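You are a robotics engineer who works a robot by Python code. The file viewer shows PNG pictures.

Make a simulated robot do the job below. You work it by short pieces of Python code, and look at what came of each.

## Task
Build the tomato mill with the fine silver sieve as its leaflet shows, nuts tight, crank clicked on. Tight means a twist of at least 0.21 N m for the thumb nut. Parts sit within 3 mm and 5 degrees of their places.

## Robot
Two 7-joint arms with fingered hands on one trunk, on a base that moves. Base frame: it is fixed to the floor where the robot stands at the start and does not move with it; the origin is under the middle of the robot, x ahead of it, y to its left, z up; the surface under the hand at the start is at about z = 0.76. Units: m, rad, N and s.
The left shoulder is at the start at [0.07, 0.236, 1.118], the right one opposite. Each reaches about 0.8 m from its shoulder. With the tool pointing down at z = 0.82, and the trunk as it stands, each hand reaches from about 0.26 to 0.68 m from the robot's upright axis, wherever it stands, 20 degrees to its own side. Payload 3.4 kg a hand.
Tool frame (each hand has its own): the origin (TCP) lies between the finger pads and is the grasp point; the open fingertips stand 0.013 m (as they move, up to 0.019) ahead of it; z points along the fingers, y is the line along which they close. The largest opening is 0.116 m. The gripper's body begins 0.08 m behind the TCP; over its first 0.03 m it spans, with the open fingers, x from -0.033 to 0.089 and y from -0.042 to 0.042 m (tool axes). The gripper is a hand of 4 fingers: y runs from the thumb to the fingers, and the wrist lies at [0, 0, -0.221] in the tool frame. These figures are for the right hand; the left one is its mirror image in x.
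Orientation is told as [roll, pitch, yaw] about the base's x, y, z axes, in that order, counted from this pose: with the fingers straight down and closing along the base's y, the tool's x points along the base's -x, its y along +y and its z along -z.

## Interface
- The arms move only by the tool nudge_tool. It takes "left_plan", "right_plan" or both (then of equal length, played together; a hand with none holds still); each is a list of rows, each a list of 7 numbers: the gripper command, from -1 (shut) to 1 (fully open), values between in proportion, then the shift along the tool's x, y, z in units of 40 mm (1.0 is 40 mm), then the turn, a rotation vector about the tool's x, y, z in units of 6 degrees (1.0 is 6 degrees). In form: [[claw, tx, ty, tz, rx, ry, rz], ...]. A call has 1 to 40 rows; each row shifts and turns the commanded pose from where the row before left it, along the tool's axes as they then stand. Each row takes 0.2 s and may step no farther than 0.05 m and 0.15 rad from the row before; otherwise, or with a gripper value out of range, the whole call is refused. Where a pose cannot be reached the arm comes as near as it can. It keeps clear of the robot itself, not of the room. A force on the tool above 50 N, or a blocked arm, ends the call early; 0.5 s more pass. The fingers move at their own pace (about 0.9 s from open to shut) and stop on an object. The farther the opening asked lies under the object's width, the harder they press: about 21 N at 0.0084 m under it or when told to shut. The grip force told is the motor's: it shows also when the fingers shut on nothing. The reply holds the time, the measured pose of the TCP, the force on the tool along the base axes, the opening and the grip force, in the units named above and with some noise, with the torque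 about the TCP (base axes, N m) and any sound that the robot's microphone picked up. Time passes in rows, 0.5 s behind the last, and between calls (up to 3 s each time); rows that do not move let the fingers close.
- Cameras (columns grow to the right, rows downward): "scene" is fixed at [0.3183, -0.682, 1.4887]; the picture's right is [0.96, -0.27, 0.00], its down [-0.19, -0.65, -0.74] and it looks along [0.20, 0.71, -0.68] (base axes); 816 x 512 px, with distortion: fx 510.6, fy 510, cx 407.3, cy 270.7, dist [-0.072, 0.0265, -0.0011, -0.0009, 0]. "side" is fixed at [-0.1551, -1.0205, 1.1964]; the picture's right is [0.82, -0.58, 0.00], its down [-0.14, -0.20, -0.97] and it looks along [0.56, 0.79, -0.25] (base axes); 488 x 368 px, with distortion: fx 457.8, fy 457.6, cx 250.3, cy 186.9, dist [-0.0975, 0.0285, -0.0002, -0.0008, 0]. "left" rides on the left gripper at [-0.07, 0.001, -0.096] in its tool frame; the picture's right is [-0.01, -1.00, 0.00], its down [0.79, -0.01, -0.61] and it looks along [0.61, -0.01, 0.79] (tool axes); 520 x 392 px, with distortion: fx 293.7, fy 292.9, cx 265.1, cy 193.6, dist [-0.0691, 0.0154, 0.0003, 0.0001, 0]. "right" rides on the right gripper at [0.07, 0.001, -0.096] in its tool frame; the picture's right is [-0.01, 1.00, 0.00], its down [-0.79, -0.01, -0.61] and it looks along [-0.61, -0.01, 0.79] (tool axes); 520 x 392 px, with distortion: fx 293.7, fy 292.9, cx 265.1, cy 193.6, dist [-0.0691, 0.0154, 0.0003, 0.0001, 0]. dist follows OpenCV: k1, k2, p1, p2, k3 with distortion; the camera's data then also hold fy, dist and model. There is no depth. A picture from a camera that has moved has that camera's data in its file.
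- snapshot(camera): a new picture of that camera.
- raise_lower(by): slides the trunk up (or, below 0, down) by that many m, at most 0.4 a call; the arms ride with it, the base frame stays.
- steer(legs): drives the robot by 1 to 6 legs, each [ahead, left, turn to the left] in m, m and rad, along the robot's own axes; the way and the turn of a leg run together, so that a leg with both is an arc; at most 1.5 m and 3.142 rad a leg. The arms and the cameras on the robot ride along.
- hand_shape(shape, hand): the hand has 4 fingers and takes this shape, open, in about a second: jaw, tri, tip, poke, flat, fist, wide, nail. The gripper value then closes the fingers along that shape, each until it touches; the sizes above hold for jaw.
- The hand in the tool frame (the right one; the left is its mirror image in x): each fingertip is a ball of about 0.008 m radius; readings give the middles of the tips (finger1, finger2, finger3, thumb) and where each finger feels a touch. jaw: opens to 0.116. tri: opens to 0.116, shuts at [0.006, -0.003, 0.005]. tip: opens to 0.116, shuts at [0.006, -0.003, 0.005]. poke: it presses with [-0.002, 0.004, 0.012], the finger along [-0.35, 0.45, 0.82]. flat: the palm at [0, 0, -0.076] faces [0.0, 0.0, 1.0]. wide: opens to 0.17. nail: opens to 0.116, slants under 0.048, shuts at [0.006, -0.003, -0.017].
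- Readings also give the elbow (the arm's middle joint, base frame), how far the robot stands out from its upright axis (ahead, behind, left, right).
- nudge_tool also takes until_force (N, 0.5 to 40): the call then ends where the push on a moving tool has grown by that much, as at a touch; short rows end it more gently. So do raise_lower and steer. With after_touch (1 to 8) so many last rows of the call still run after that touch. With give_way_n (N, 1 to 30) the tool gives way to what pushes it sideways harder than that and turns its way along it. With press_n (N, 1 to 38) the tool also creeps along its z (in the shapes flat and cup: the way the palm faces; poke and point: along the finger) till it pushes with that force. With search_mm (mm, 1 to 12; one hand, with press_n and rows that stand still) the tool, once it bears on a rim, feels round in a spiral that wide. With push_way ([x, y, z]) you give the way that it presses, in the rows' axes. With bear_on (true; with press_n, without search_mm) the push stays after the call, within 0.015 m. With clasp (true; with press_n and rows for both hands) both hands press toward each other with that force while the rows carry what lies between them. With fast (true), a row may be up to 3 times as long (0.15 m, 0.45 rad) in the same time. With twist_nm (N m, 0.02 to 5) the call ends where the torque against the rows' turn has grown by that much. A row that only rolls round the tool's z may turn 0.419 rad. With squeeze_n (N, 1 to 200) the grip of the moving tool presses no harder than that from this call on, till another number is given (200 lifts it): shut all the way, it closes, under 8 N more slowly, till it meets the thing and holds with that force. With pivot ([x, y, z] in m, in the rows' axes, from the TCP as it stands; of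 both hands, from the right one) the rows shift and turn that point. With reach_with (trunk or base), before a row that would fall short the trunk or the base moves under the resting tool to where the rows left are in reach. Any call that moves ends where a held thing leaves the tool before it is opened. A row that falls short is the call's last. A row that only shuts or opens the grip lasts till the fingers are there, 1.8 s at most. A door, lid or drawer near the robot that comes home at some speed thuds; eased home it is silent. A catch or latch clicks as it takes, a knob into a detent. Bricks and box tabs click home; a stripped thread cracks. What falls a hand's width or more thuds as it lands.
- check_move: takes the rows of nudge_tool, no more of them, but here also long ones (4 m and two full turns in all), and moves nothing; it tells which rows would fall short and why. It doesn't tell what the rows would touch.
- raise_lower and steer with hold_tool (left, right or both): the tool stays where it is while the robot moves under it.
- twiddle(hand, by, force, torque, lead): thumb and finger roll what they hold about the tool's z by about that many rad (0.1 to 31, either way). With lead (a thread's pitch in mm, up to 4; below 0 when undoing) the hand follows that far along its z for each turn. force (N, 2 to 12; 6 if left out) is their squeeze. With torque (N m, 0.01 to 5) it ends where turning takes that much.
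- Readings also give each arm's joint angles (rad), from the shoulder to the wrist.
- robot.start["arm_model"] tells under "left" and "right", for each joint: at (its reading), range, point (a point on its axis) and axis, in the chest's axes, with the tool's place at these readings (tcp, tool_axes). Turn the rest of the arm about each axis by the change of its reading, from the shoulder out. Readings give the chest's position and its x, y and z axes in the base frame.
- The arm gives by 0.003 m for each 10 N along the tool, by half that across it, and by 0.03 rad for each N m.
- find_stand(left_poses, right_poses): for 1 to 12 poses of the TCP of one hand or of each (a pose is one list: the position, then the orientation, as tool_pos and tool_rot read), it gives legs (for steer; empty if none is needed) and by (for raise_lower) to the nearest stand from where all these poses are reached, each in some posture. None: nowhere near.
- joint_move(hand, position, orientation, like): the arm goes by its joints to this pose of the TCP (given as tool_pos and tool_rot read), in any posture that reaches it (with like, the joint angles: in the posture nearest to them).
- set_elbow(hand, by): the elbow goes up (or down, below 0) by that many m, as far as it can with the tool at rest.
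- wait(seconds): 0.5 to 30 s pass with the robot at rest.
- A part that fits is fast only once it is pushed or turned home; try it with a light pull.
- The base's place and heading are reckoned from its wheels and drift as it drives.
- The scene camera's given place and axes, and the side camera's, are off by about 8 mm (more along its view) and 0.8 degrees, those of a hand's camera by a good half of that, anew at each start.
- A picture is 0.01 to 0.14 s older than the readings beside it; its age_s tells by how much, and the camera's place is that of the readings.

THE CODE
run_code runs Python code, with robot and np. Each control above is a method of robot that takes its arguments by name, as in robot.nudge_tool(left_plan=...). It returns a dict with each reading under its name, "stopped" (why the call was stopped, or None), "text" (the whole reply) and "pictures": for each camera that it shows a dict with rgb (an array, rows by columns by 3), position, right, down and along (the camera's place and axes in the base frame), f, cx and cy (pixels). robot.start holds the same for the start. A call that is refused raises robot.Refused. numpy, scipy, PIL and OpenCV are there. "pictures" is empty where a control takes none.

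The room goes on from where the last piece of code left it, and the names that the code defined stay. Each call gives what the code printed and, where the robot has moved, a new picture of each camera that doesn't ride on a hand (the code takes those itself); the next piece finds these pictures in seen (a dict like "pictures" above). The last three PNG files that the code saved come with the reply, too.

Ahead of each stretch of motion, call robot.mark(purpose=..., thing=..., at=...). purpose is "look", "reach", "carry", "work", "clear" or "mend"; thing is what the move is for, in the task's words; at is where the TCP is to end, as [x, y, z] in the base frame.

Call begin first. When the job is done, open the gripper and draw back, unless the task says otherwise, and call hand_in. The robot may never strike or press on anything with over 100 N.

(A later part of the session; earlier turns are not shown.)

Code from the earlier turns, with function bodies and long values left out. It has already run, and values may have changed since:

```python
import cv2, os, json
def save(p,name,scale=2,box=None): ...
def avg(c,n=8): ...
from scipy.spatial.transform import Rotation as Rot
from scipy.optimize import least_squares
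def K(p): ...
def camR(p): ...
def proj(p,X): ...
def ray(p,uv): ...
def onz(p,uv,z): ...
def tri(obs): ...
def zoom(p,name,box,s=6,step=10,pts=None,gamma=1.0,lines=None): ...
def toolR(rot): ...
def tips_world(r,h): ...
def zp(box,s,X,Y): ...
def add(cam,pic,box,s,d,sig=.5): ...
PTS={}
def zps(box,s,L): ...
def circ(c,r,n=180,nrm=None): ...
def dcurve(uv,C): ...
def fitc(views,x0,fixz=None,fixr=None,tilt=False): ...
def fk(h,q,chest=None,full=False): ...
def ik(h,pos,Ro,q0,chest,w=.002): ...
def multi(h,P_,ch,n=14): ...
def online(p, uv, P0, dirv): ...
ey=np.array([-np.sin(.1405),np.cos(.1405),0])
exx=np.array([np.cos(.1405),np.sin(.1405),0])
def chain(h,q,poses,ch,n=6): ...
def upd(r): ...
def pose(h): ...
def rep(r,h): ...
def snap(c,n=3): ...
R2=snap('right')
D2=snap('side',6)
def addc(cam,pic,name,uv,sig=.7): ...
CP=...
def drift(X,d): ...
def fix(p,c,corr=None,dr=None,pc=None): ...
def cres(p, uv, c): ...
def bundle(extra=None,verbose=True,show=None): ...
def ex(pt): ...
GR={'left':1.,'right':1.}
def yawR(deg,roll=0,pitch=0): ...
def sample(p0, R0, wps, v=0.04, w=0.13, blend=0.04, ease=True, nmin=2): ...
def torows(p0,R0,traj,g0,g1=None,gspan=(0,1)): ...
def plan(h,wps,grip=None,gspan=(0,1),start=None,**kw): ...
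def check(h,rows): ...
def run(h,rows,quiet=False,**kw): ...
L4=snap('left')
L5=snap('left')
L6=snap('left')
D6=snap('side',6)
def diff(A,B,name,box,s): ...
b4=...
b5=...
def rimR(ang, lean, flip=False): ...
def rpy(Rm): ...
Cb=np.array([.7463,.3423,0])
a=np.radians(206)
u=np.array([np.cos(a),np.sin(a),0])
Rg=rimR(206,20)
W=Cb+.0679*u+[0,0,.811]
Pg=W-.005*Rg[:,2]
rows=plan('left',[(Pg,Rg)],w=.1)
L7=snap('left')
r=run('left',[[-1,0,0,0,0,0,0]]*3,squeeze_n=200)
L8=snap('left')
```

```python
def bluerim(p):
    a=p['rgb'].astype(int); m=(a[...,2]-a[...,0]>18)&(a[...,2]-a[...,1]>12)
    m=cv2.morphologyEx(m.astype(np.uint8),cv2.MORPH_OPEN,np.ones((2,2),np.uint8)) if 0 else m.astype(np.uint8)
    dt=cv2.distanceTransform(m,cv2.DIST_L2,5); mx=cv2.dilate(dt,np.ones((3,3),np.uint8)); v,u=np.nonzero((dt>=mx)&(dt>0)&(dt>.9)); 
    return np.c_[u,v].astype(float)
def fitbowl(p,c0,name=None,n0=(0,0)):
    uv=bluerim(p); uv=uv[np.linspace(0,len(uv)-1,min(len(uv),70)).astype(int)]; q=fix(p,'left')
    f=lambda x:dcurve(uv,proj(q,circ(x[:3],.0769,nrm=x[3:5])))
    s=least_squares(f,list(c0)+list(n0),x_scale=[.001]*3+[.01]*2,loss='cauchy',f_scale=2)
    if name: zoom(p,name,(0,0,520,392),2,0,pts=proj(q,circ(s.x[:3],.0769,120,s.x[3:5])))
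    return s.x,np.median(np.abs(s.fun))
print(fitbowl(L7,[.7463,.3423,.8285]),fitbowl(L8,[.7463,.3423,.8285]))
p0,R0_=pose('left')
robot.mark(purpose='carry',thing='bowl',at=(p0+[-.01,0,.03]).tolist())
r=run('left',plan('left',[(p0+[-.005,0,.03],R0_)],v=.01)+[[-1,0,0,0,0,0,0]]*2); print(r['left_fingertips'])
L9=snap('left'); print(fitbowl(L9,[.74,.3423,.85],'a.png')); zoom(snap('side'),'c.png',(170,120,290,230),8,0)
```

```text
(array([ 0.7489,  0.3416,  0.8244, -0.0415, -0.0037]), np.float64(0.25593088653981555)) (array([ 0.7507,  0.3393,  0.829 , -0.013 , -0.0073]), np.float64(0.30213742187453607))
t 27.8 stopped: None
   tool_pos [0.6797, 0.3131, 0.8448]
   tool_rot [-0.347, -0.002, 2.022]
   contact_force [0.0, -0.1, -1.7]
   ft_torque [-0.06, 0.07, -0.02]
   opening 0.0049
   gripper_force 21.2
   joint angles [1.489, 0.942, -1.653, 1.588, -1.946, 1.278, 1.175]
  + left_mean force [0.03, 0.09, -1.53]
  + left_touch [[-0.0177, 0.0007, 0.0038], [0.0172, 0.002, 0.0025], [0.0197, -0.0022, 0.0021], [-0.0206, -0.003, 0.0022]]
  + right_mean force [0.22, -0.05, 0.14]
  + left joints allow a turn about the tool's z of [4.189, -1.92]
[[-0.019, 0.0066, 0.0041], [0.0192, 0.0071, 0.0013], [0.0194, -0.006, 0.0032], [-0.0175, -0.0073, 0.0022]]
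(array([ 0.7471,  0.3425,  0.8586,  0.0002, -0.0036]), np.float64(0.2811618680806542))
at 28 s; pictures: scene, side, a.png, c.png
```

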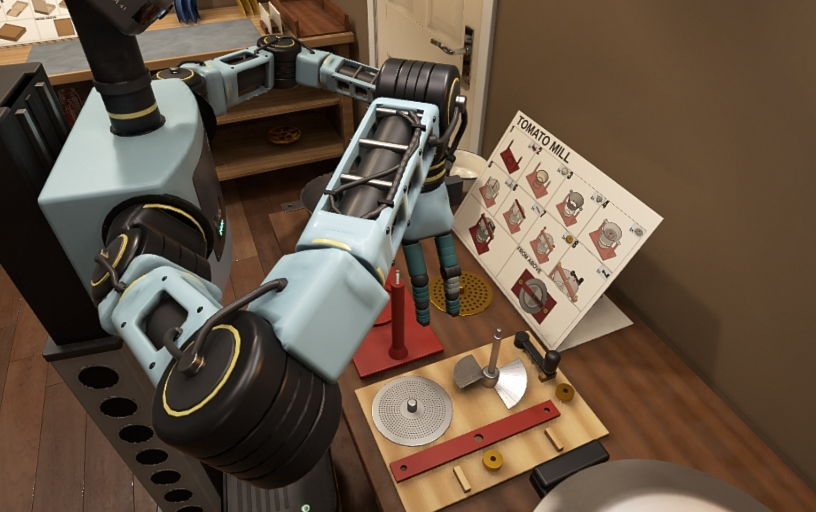

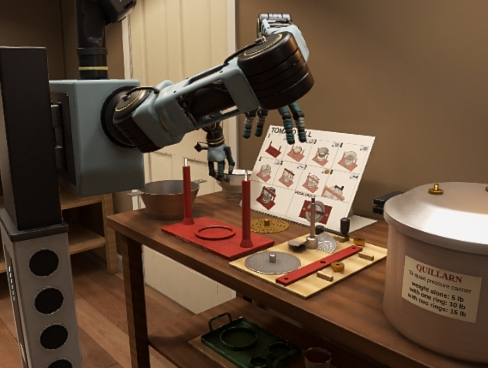

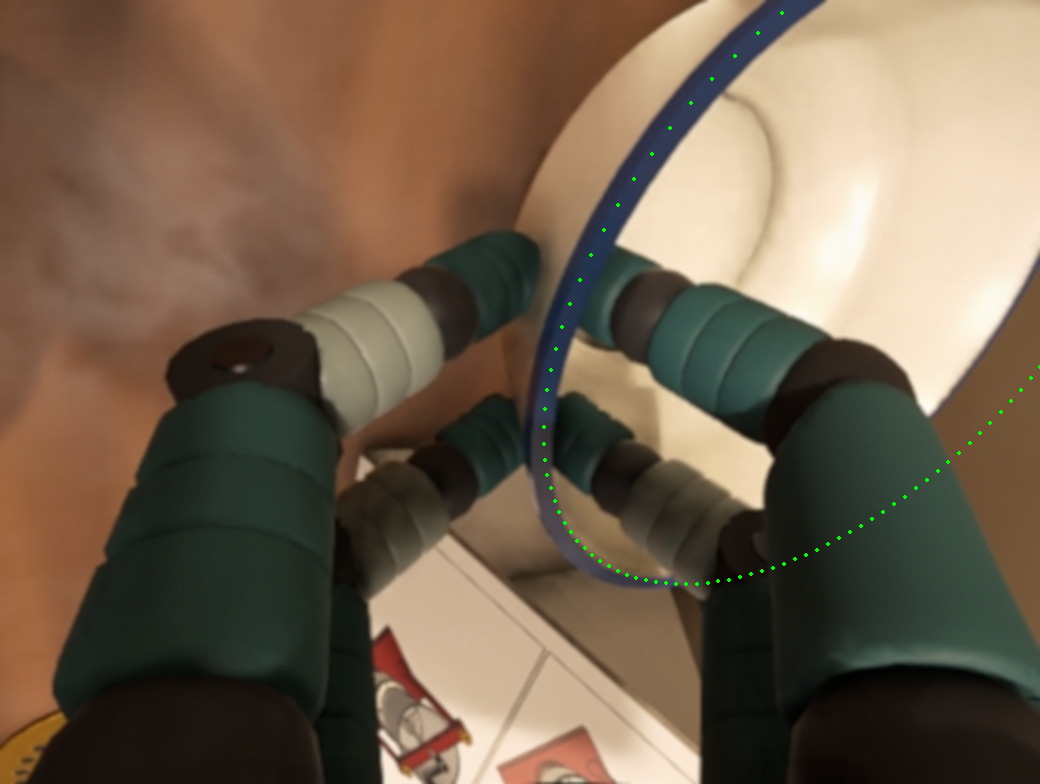

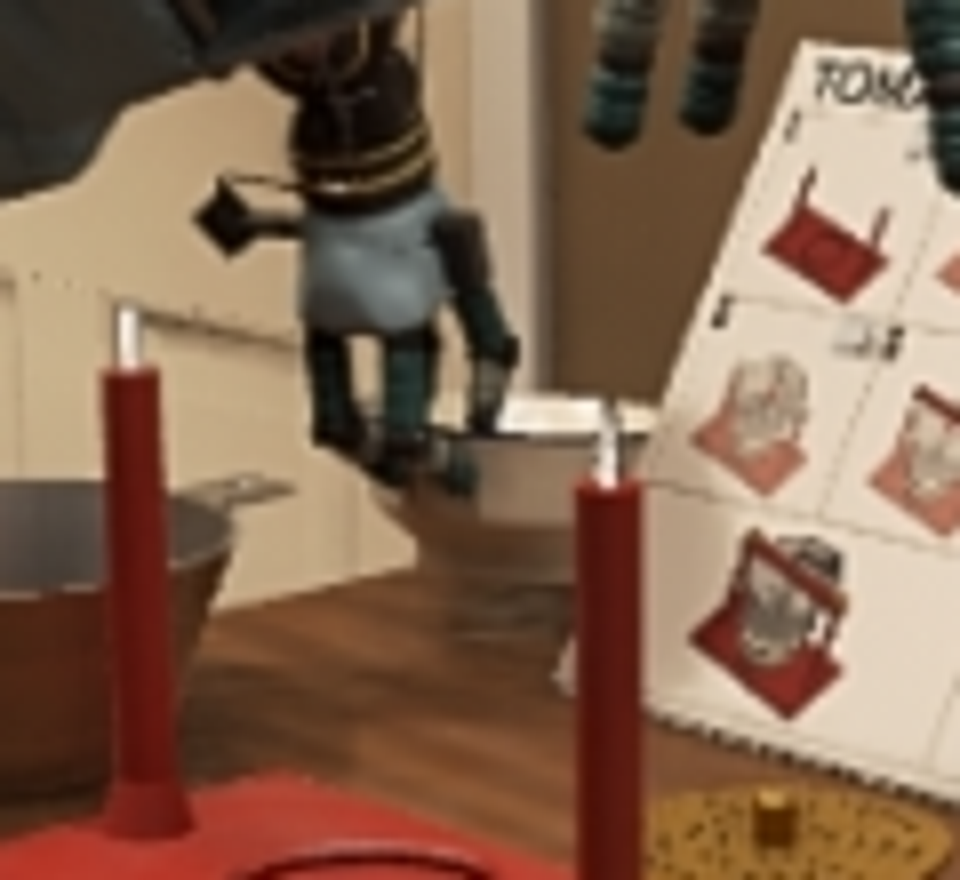

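```python
b9=zps((0,0),2,[(792,5),(717,75),(658,145),(607,225),(570,305),(548,380),(539,450),(546,510),(572,555),(610,577),(660,583),(937,410),(990,340),(1036,261)])
x,e=fitc([(fix(L9,'left'),b9)],[.74,.3423,.85,.0769],fixr=.0769,tilt=True); print(x,e)
b8=zps((0,0),2,[(795,5),(712,75),(650,145),(597,225),(558,305),(535,380),(528,450),(538,510),(566,560),(610,588),(670,596),(958,452),(1000,407),(1036,362)])
print(fitc([(fix(L8,'left'),b8)],[.74,.3423,.83,.0769],fixr=.0769,tilt=True))
zoom(L9,'a.png',(0,0,520,392),2,0,pts=proj(fix(L9,'left'),circ(x[:3],.0769,120,x[4:6])))
```

```text
[ 0.7465  0.3391  0.8517  0.0769 -0.0456  0.0944] 0.31
(array([ 0.7504,  0.339 ,  0.8293,  0.0769, -0.0115,  0.0021]), np.float64(0.3))
at 28 s; pictures: a.png
```

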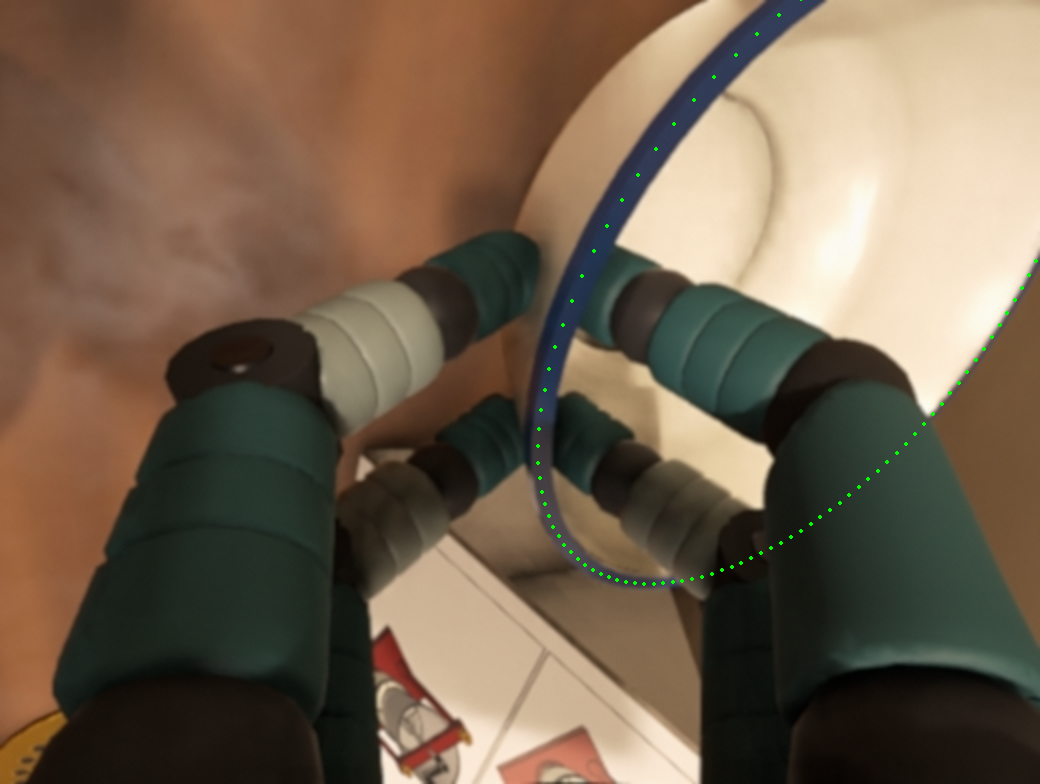

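```python
def T(p,Rm): M=np.eye(4); M[:3,:3]=Rm; M[:3,3]=p; return M
def Rz(deg): return Rot.from_rotvec([0,0,np.radians(deg)]).as_matrix()
def handpts(h,op=.02):
    s=1 if h=='right' else -1; P=[]
    for x in (-.019,.019):
        for sy in (-1,1):
            tip=np.array([x,sy*(op/2+.008),.005]); pip=np.array([x,sy*(.036+op*.22),-.04]); kn=np.array([x,sy*.024,-.085])
            for t in np.linspace(0,1,5): P+= [list(tip+(pip-tip)*t)+[.009+.003*t],list(pip+(kn-pip)*t)+[.012]]
    for z in (-.1,-.13,-.16): P+=[[0,y,z,.036] for y in (-.01,.01)]
    P+=[[0,0,-.19,.045],[0,0,-.22,.06],[s*.07,0,-.098,.02],[s*.05,0,-.105,.01],[-s*.04,0,-.125,.018]]
    return np.array(P)
LB=np.array([.680,.221,.764]);LT=np.array([.829,.242,1.025]);RT=np.array([.890,-.171,1.024])
def dbox(X,c,ax,half):
    q=np.abs((X-c)@np.array(ax).T)-half; return np.linalg.norm(np.maximum(q,0),axis=1)+np.minimum(q.max(1),0)
def dcyl(X,c,r,z0,z1):
    q=np.c_[np.linalg.norm(X[:,:2]-c[:2],axis=1)-r,np.abs(X[:,2]-(z0+z1)/2)-(z1-z0)/2]; return np.linalg.norm(np.maximum(q,0),axis=1)+np.minimum(q.max(1),0)
e1=(RT-LT)/np.linalg.norm(RT-LT); e2=(LT-LB)/np.linalg.norm(LT-LB); e3=np.cross(e1,e2)
OB={'postL':lambda X:dcyl(X,PTS['sL'],.011,.76,.968),'postR':lambda X:dcyl(X,PTS['sR'],.011,.76,.968),
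 'leaflet':lambda X:dbox(X,(LB+RT)/2,[e1,e2,e3],[.21,.152,.004]),
 'hopper':lambda X:np.minimum(dcyl(X,CP['hoprim'],.1,.76,.85),dbox(X,np.r_[CP['hoprim'][:2],.848],[exx,ey,[0,0,1]],[.146,.016,.003])),
 'cooker':lambda X:np.minimum(dcyl(X,np.array([.62,-.66]),.18,.76,1.03),dbox(X,np.array([.585,-.47,.945]),[exx,ey,[0,0,1]],[.06,.025,.03])),
 'rotor':lambda X:dcyl(X,PTS['rt'],.012,.76,.902)}
def clear(h,traj,held=None,op=.02,skip=()):
    H=handpts(h,op); H=H if held is None else np.r_[H,held]; out={}
    for i,(p,Rm) in enumerate(traj):
        X=p+H[:,:3]@Rm.T
        for k,f in OB.items():
            if k in skip: continue
            d=(f(X)-H[:,3]).min()
            if k not in out or d<out[k][0]: out[k]=(round(float(d),3),i)
    print('clear',out)
p0,R0_=pose('left')
Tb=T(x[:3],Rot.from_rotvec([x[4],x[5],0]).as_matrix()@Rz(206)); TB=np.linalg.inv(T(p0,R0_))@Tb   # bowl in tool
def toolfor(Tobj_in_tool,c,bear): M=T(c,Rz(bear))@np.linalg.inv(Tobj_in_tool); return M[:3,3],M[:3,:3]
bp=np.r_[circ([0,0,0],.079,24),circ([0,0,-.035],.067,24),circ([0,0,-.0685],.045,24)]; bp=np.c_[bp@TB[:3,:3].T+TB[:3,3],np.zeros(len(bp))]
ringc=CP['ringtop'][:2].copy()
wps=[toolfor(TB,[.72,.345,.91],206),toolfor(TB,[.66,.31,.95],180),toolfor(TB,[.61,.20,.95],130),toolfor(TB,[.57,.07,.93],80),toolfor(TB,[.49,.005,.89],52),toolfor(TB,[*ringc,.862],50)]
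tr=sample(p0,R0_,wps,v=.03,w=.12); print(len(tr)); clear('left',tr,bp)
rows=torows(p0,R0_,tr,-1); check('left',rows)
```

```text
28
clear {'postL': (0.035, 24), 'postR': (0.037, 27), 'leaflet': (0.03, 0), 'hopper': (0.023, 0), 'cooker': (0.382, 26), 'rotor': (0.169, 24)}
check: every row is in reach
left fingertips at the last pose, as now bent (base frame): [[0.52, 0.039, 0.842], [0.492, 0.065, 0.843], [0.484, 0.055, 0.848], [0.512, 0.031, 0.848]]
at 28 s; pictures: scene, side
```

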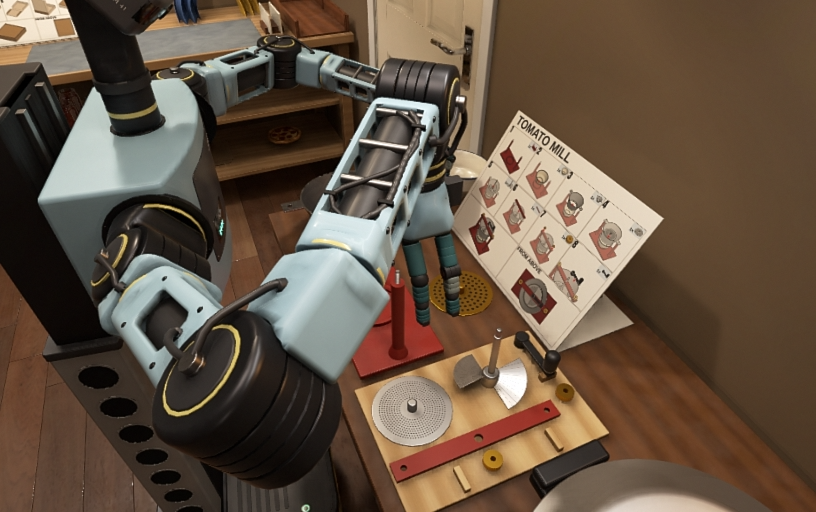

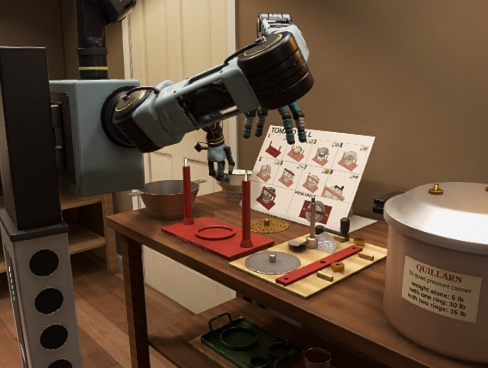

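```python
robot.mark(purpose='carry',thing='bowl',at=wps[-1][0].tolist())
r=run('left',rows); print(wps[-1][0],rpy(wps[-1][1]),r['left_elbow'])
L10=snap('left'); R10=snap('right'); D10=snap('side',5); save(L10,'a.png',2); zoom(R10,'b.png',(320,0,520,200),5); zoom(D10,'c.png',(160,150,290,270),8)
```

```text
t 33.9 stopped: None
   tool_pos [0.503, 0.0479, 0.8484]
   tool_rot [-0.449, -0.006, -0.696]
   contact_force [-0.4, 0.1, -2.1]
   ft_torque [0.08, -0.09, -0.02]
   opening 0.005
   gripper_force 20.9
   joint angles [1.456, 0.66, -1.63, 1.765, -1.265, 1.288, -1.239]
  + left_touch [[-0.0183, 0.0012, 0.0048], [0.0179, 0.0018, 0.0028], [0.0206, -0.0022, 0.0017], [-0.0202, -0.004, 0.0021]]
  + left joints allow a turn about the tool's z of [1.745, -4.712]
[0.5024 0.048  0.8476] [-0.4518 -0.0019 -0.7005] [0.4045, 0.3808, 1.0848]
at 34 s; pictures: scene, side, a.png, b.png, c.png
```

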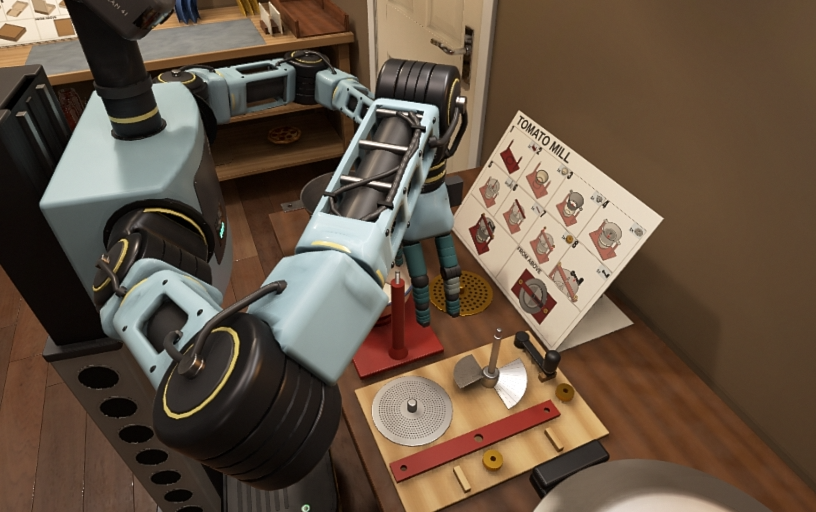

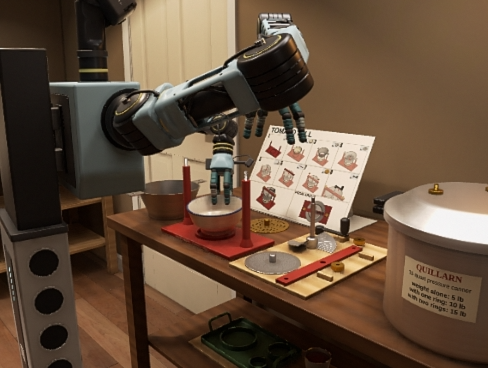

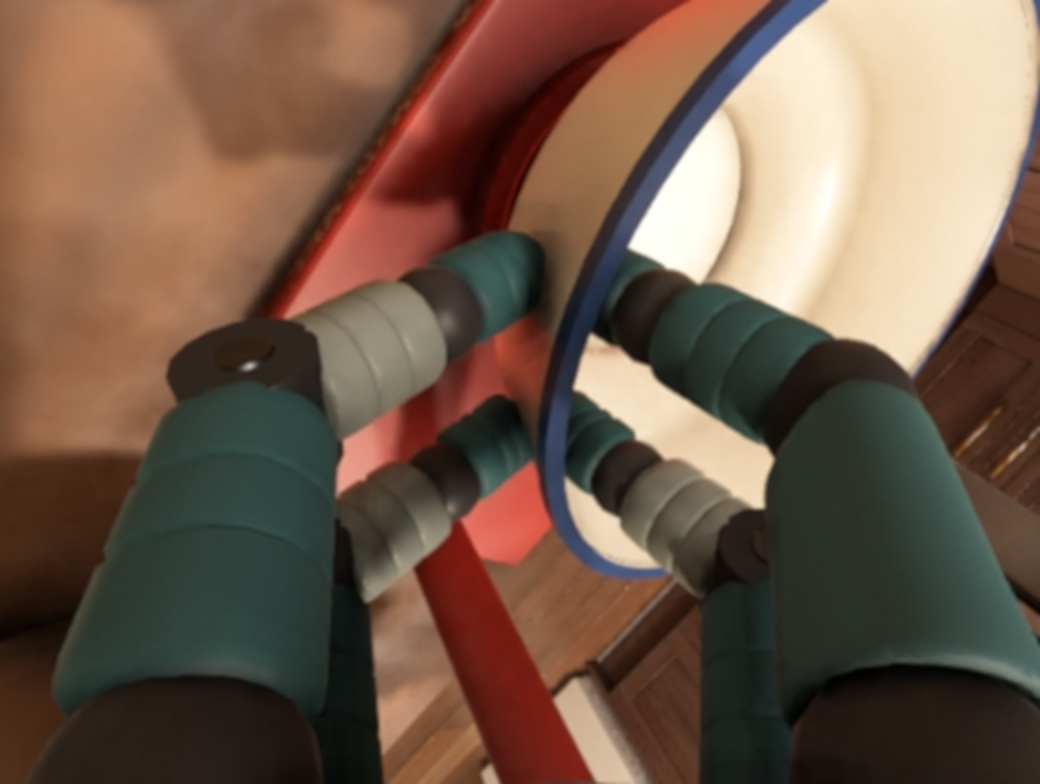

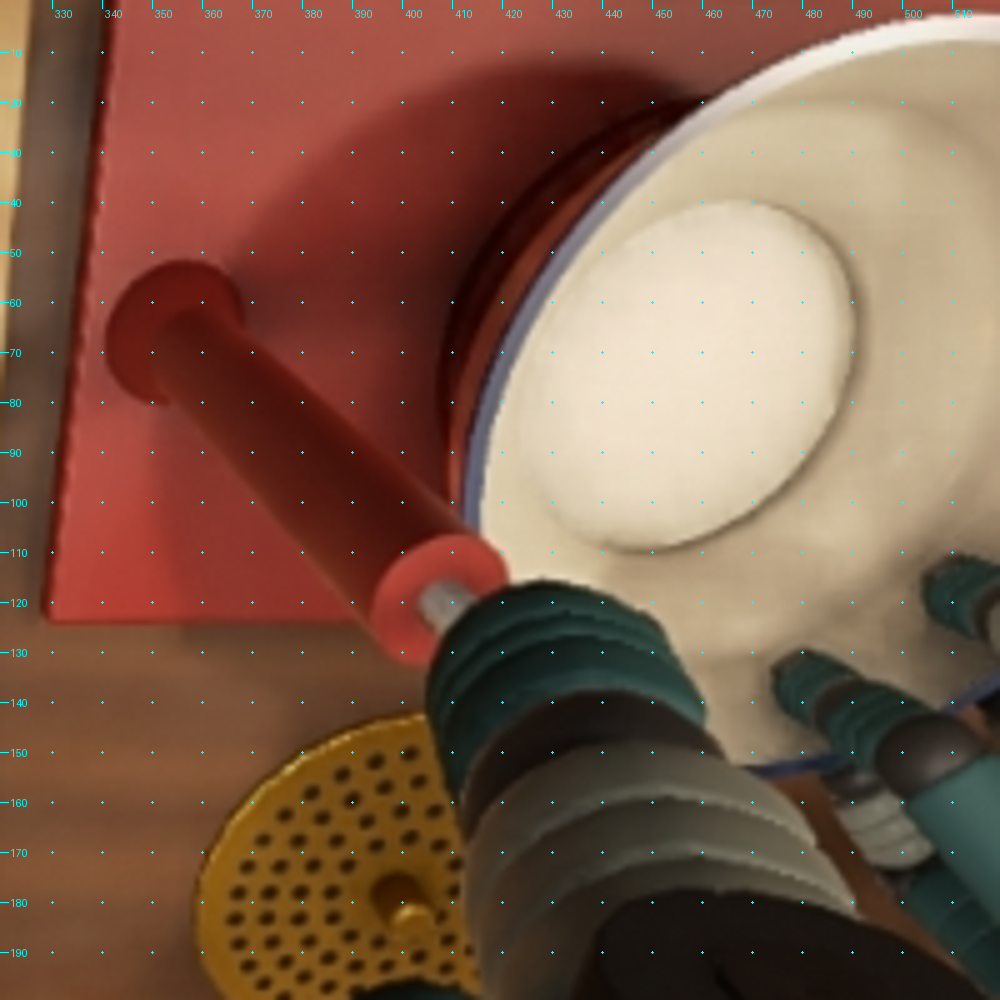

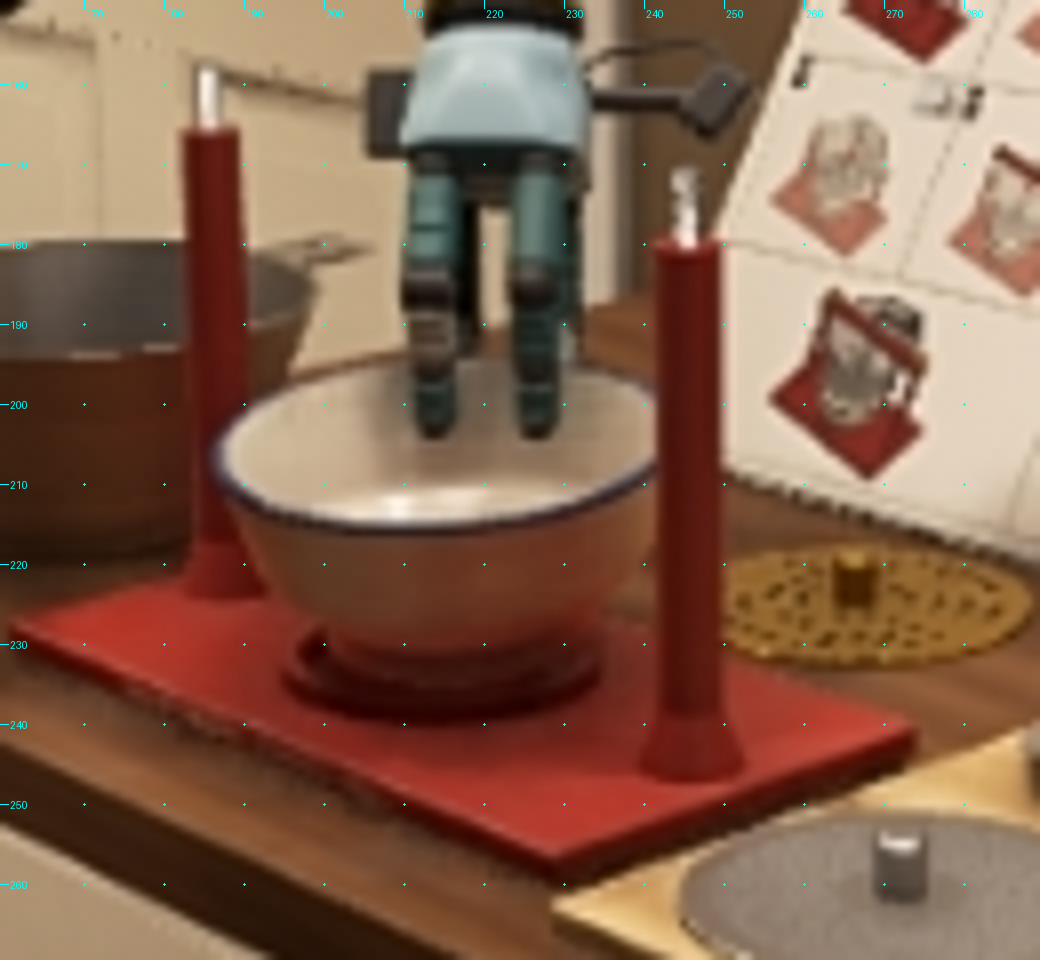

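```python
bL=zps((0,0),2,[(795,5),(722,80),(660,160),(612,240),(575,320),(556,400),(551,460),(560,520),(590,558),(640,573),(920,372),(970,290),(1010,205),(1034,130)])
bR=zps((320,0),5,[(980,26),(880,42),(780,82),(690,135),(600,215),(535,305),(490,410),(472,510),(760,771),(815,765),(990,690)])
bD=zps((160,150),8,[(220,455),(250,497),(330,522),(420,528),(520,517),(600,497),(650,467),(260,402),(330,372),(600,366),(645,385)])
V=[(fix(L10,'left'),bL),(fix(R10,'right'),bR),(fix(D10,'side'),bD)]
for v in ([V[0]],[V[1]],[V[2]],V):
    x,e=fitc(v,[.452,0,.857,.0769],fixr=.0769,tilt=True); Rb=Rot.from_rotvec([x[4],x[5],0]).as_matrix(); print(x,e,'foot',x[:3]-.0685*Rb[:,2])
fl=zps((320,0),5,[(750,201),(820,232),(855,310),(830,410),(760,500),(650,551),(570,525),(640,238)])
print('floor',fitc([(fix(R10,'right'),fl)],[.452,0,.79,.0417],fixr=.0417), ringc)
```

```text
[ 0.4511 -0.0049  0.8564  0.0769  0.0563 -0.0643] 0.48 foot [ 0.4555 -0.001   0.7882]
[ 0.4543 -0.0032  0.8595  0.0769  0.0864 -0.0493] 0.21 foot [0.4577 0.0027 0.7913]
[ 0.4572 -0.0003  0.8561  0.0769  0.0742 -0.0935] 0.09 foot [0.4636 0.0048 0.7881]
[ 0.4543 -0.0046  0.8583  0.0766  0.0574 -0.0852] 1.08 foot [ 0.4602 -0.0007  0.7902]
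floor (array([0.4597, 0.0005, 0.7938, 0.0417]), np.float64(0.7)) [ 0.4527 -0.0021]
at 34 s; pictures: none, as the robot has not moved
```

```python
p0,R0_=pose('left')
Tb=T([.4535,-.004,.858],Rot.from_rotvec([.06,-.075,0]).as_matrix()@Rz(50)); TB=np.linalg.inv(T(p0,R0_))@Tb
w1=toolfor(TB,[*ringc,.851],50); w2=toolfor(TB,[*ringc,.8385],50)
robot.mark(purpose='carry',thing='bowl',at=w2[0].tolist())
rows=plan('left',[w1],v=.006,w=.04,nmin=3,ease=False)+plan('left',[w2],start=w1,v=.003,ease=False)
r=run('left',rows,until_force=2.5); print(w2[0],rpy(w2[1]))
L11=snap('left'); R11=snap('right'); D11=snap('side',5); save(L11,'a.png',2); zoom(R11,'b.png',(320,0,520,200),5); zoom(D11,'c.png',(160,150,290,270),8)
```

```text
t 35.9 stopped: stopped in row 8 (left hand): the force on the tool changed by as much as was asked; the commanded pose now lies on the row's line, as far along as the tool got
   tool_pos [0.5016, 0.049, 0.8287]
   tool_rot [-0.547, 0.017, -0.699]
   contact_force [-0.2, 1.3, -0.4]
   ft_torque [0.08, -0.06, -0.03]
   opening 0.005
   gripper_force 21.0
   joint angles [1.381, 0.658, -1.618, 1.686, -1.203, 1.281, -1.339]
  + left_touch [[-0.0188, 0.0012, 0.0045], [0.0178, 0.0018, 0.0029], [0.0201, -0.0021, 0.0023], [-0.0195, -0.0041, 0.0026]]
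  + left joints allow a turn about the tool's z of [1.571, -4.887]
  + stopped in row 8 (left hand) the force on the tool changed by as much as was asked; the commanded pose now lies on the row's line, as far along as the tool got
[0.5013 0.0491 0.8221] [-0.5431  0.0131 -0.6963]
at 36 s; pictures: scene, side, a.png, b.png, c.png
```

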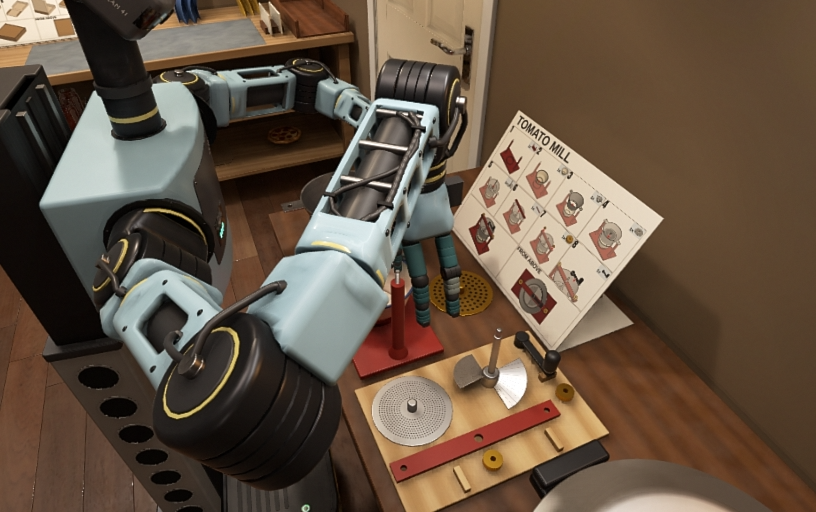

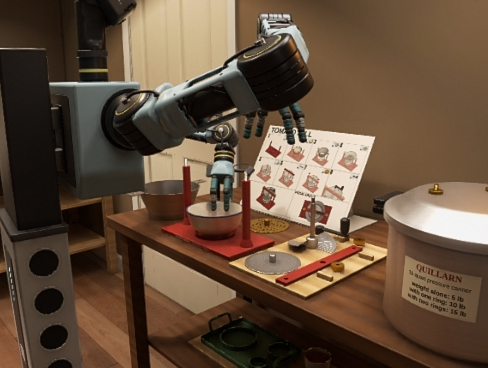

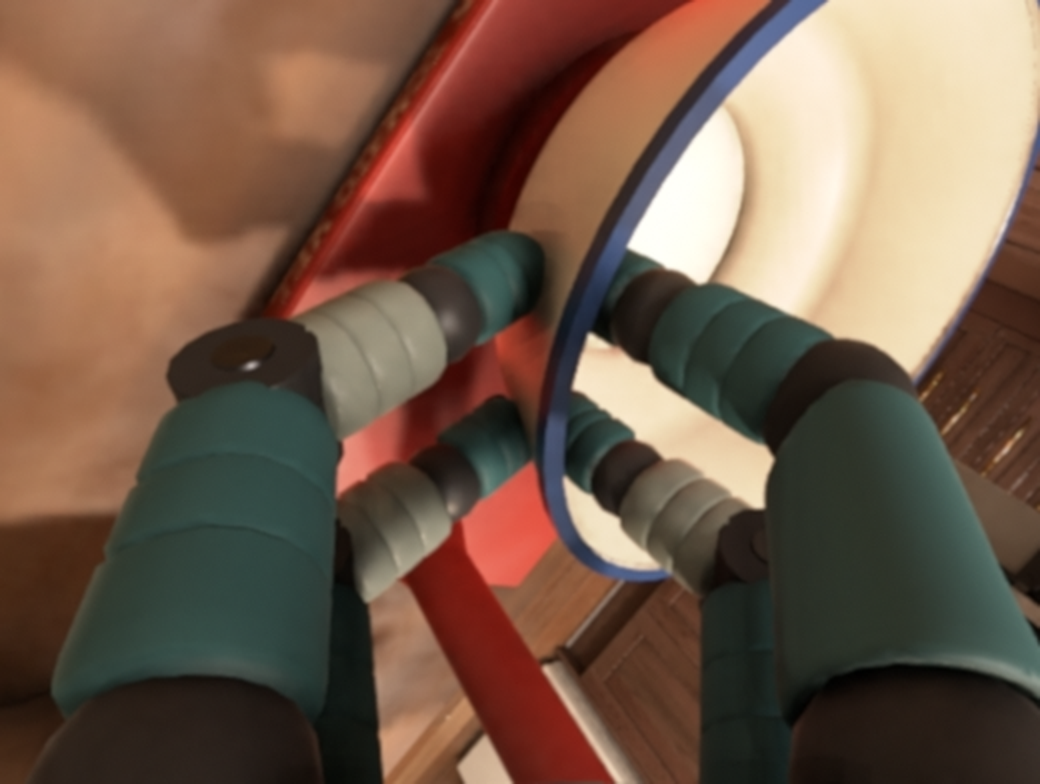

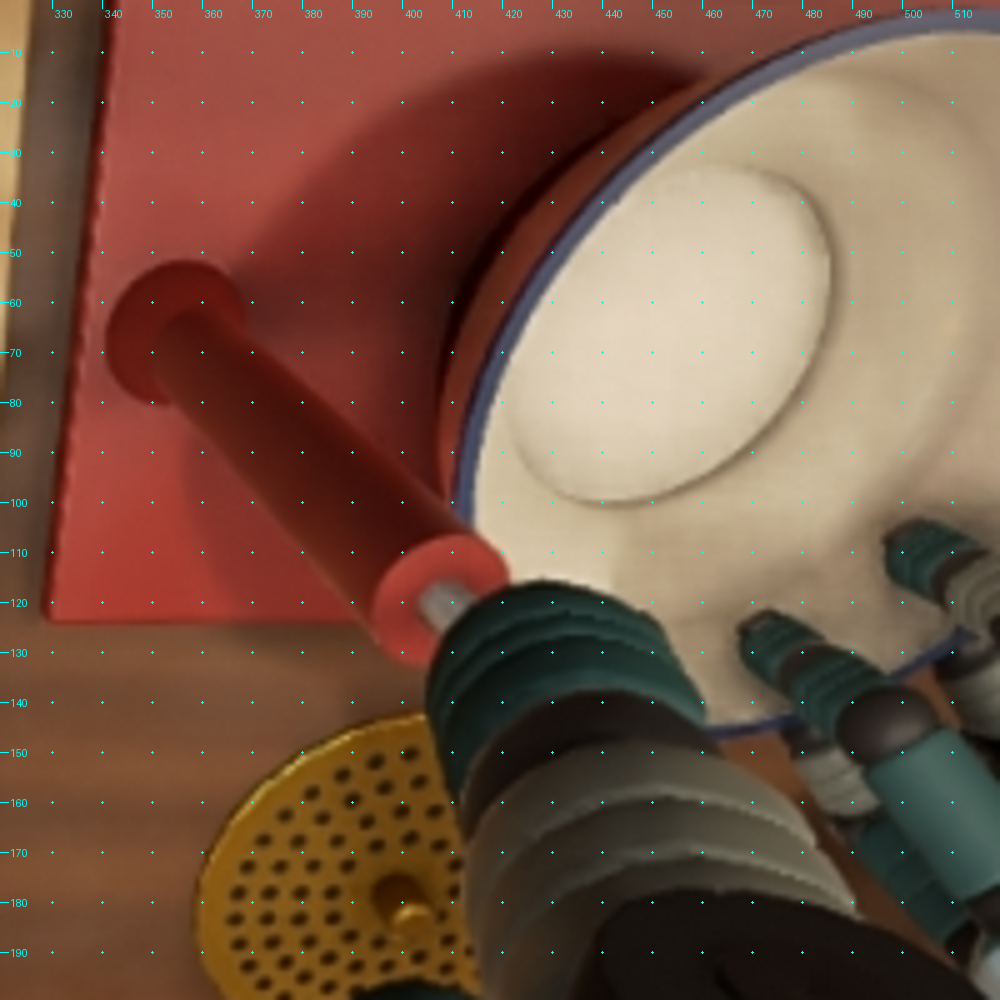

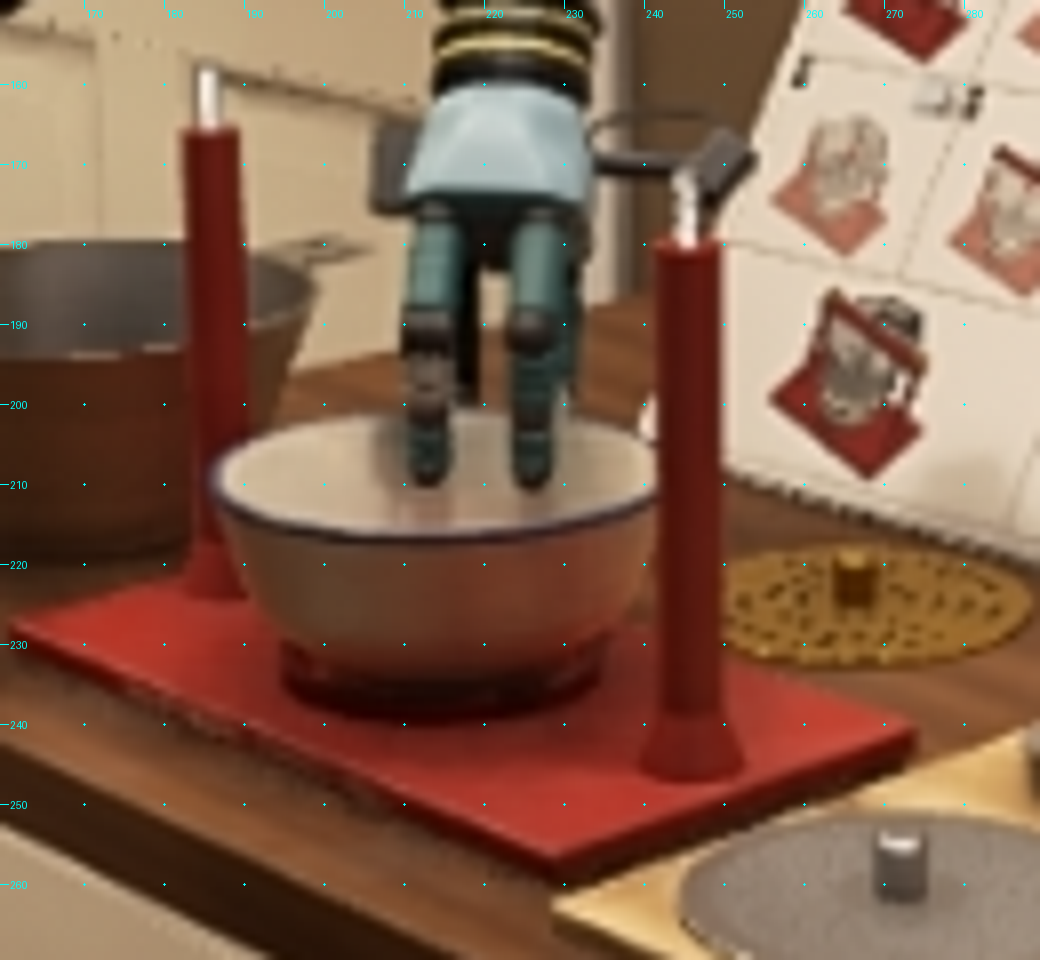

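```python
bL=zps((0,0),2,[(795,5),(722,80),(660,160),(612,240),(575,320),(556,400),(551,460),(560,520),(590,560),(640,576),(920,385),(975,297),(1013,210),(1036,140)])
bR=zps((320,0),5,[(960,20),(860,36),(760,77),(670,135),(590,215),(525,300),(482,405),(465,510),(720,735),(790,720),(900,672),(960,640)])
bD=zps((160,150),8,[(215,480),(250,513),(330,534),(420,540),(520,530),(600,512),(650,487),(255,440),(330,418),(600,423),(645,440)])
V=[(fix(L11,'left'),bL),(fix(R11,'right'),bR),(fix(D11,'side'),bD)]
for v in ([V[0]],[V[1]],[V[2]],V):
    x,e=fitc(v,[.452,0,.845,.0769],fixr=.0769,tilt=True); Rb=Rot.from_rotvec([x[4],x[5],0]).as_matrix(); print(x,e,'foot',x[:3]-.0685*Rb[:,2])
fl=zps((320,0),5,[(720,163),(795,195),(832,280),(805,375),(730,460),(610,502),(535,472),(512,410)])
print('floor',fitc([(fix(R11,'right'),fl)],[.452,0,.79,.0417],fixr=.0417), ringc)
zoom(D11,'c.png',(185,205,245,245),18,5,gamma=.5,pts=np.r_[proj(fix(D11,'side'),circ([*ringc,.7785],.054,40)),proj(fix(D11,'side'),circ([*ringc,.7722],.054,40))])
zoom(D2,'b.png',(185,205,245,245),18,5,gamma=.5,pts=np.r_[proj(fix(D11,'side'),circ([*ringc,.7785],.054,40)),proj(fix(D11,'side'),circ([*ringc,.7722],.054,40))])
zoom(R2,'a.png',(400,10,510,120),9,10,gamma=.7,pts=np.r_[proj(fix(R2,'right'),circ([*ringc,.7785],.054,40)),proj(fix(R2,'right'),circ([*ringc,.7785],.0475,40))])
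```

```text
[ 0.4514 -0.0032  0.845   0.0769 -0.0034  0.0329] 0.56 foot [ 0.4492 -0.0034  0.7765]
[ 0.4536 -0.0006  0.8448  0.0769  0.0039 -0.0066] 0.28 foot [ 0.4541 -0.0003  0.7763]
[ 0.4663  0.0211  0.8376  0.0769  0.0055 -0.0107] 0.09 foot [0.467  0.0215 0.7691]
[ 0.4538 -0.003   0.8461  0.0768 -0.0041  0.0141] 0.88 foot [ 0.4528 -0.0033  0.7776]
floor (array([0.4539, 0.0033, 0.7744, 0.0417]), np.float64(0.54)) [ 0.4527 -0.0021]
at 36 s; pictures: c.png, b.png, a.png
```

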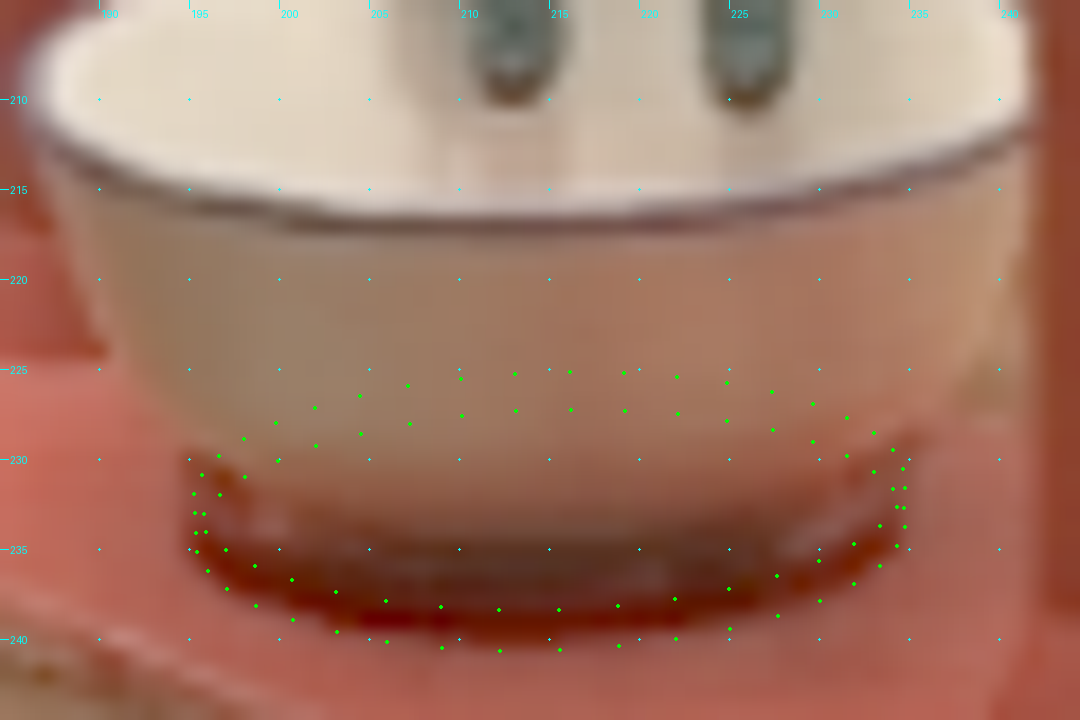

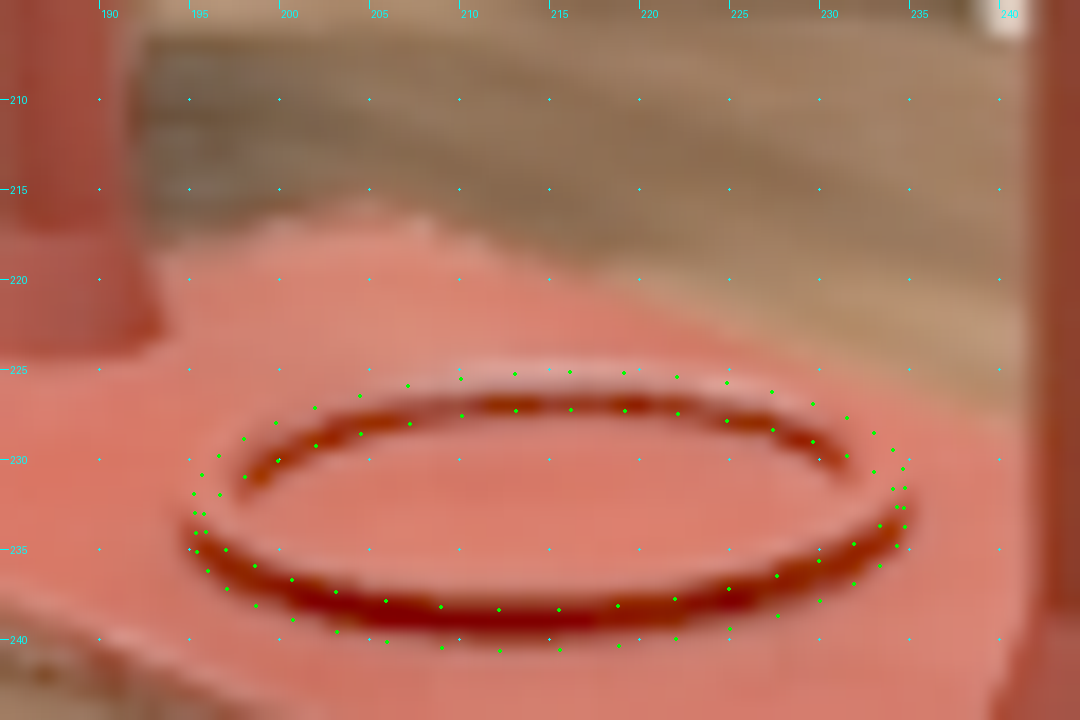

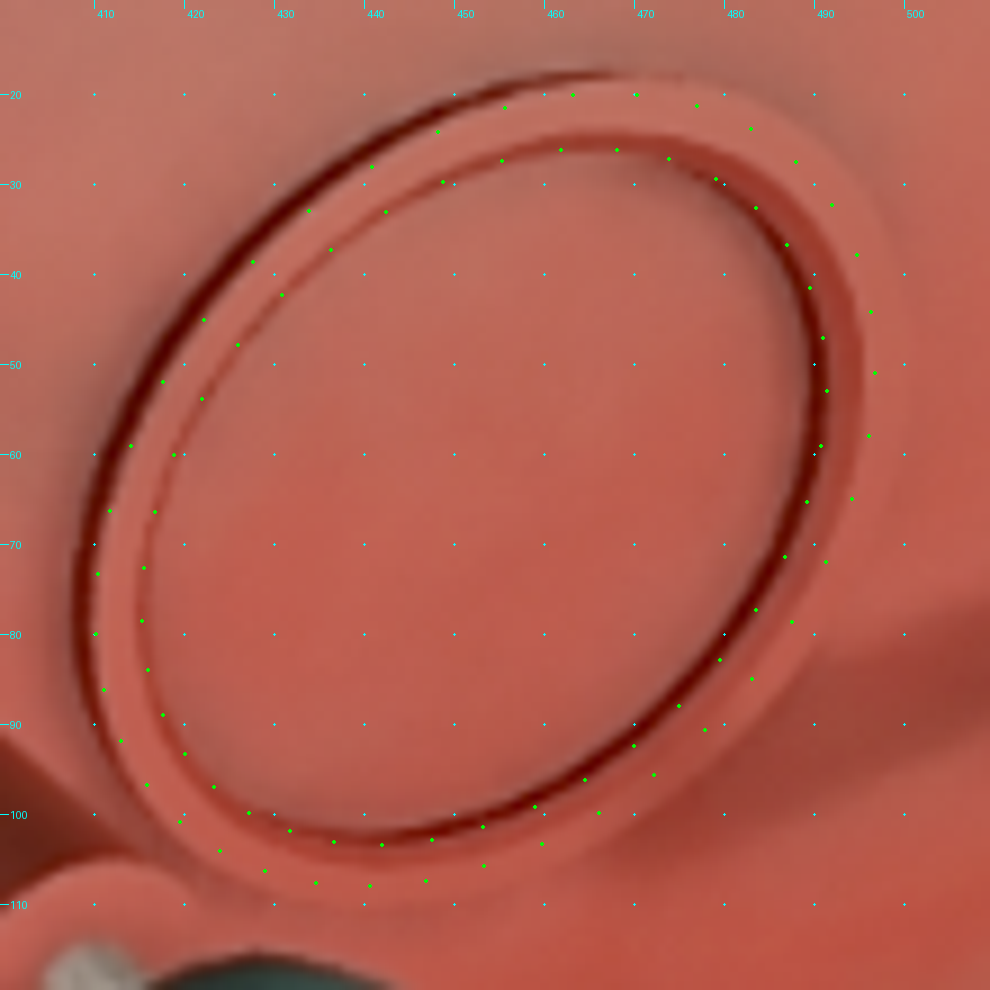

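```python
p0,R0_=pose('left')
robot.mark(purpose='carry',thing='bowl',at=(p0+[.0003,.0015,-.0055]).tolist())
r=run('left',plan('left',[(p0+[.0003,.0015,-.001],R0_),(p0+[.0003,.0015,-.0055],R0_)],v=.0015,ease=False,blend=0)+[[-1,0,0,0,0,0,0]]*2,until_force=4)
R12=snap('right'); D12=snap('side',5); zoom(R12,'b.png',(320,0,520,200),5); zoom(D12,'c.png',(160,150,290,270),8)
```

```text
t 37.4 stopped: stopped in row 5 (left hand): the force on the tool changed by as much as was asked; the commanded pose now lies on the row's line, as far along as the tool got
   tool_pos [0.5012, 0.05, 0.8292]
   tool_rot [-0.547, 0.015, -0.699]
   contact_force [-0.6, -0.5, -0.5]
   ft_torque [0.03, -0.03, 0.0]
   opening 0.0052
   gripper_force 20.7
   joint angles [1.377, 0.661, -1.616, 1.682, -1.203, 1.283, -1.344]
  + left_touch [[-0.018, 0.0011, 0.0035], [0.017, 0.002, 0.0034], [0.0198, -0.0017, 0.0018], [-0.0208, -0.0039, 0.0032]]
  + left joints allow a turn about the tool's z of [1.571, -4.887]
  + stopped in row 5 (left hand) the force on the tool changed by as much as was asked; the commanded pose now lies on the row's line, as far along as the tool got
at 37 s; pictures: scene, side, b.png, c.png
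```

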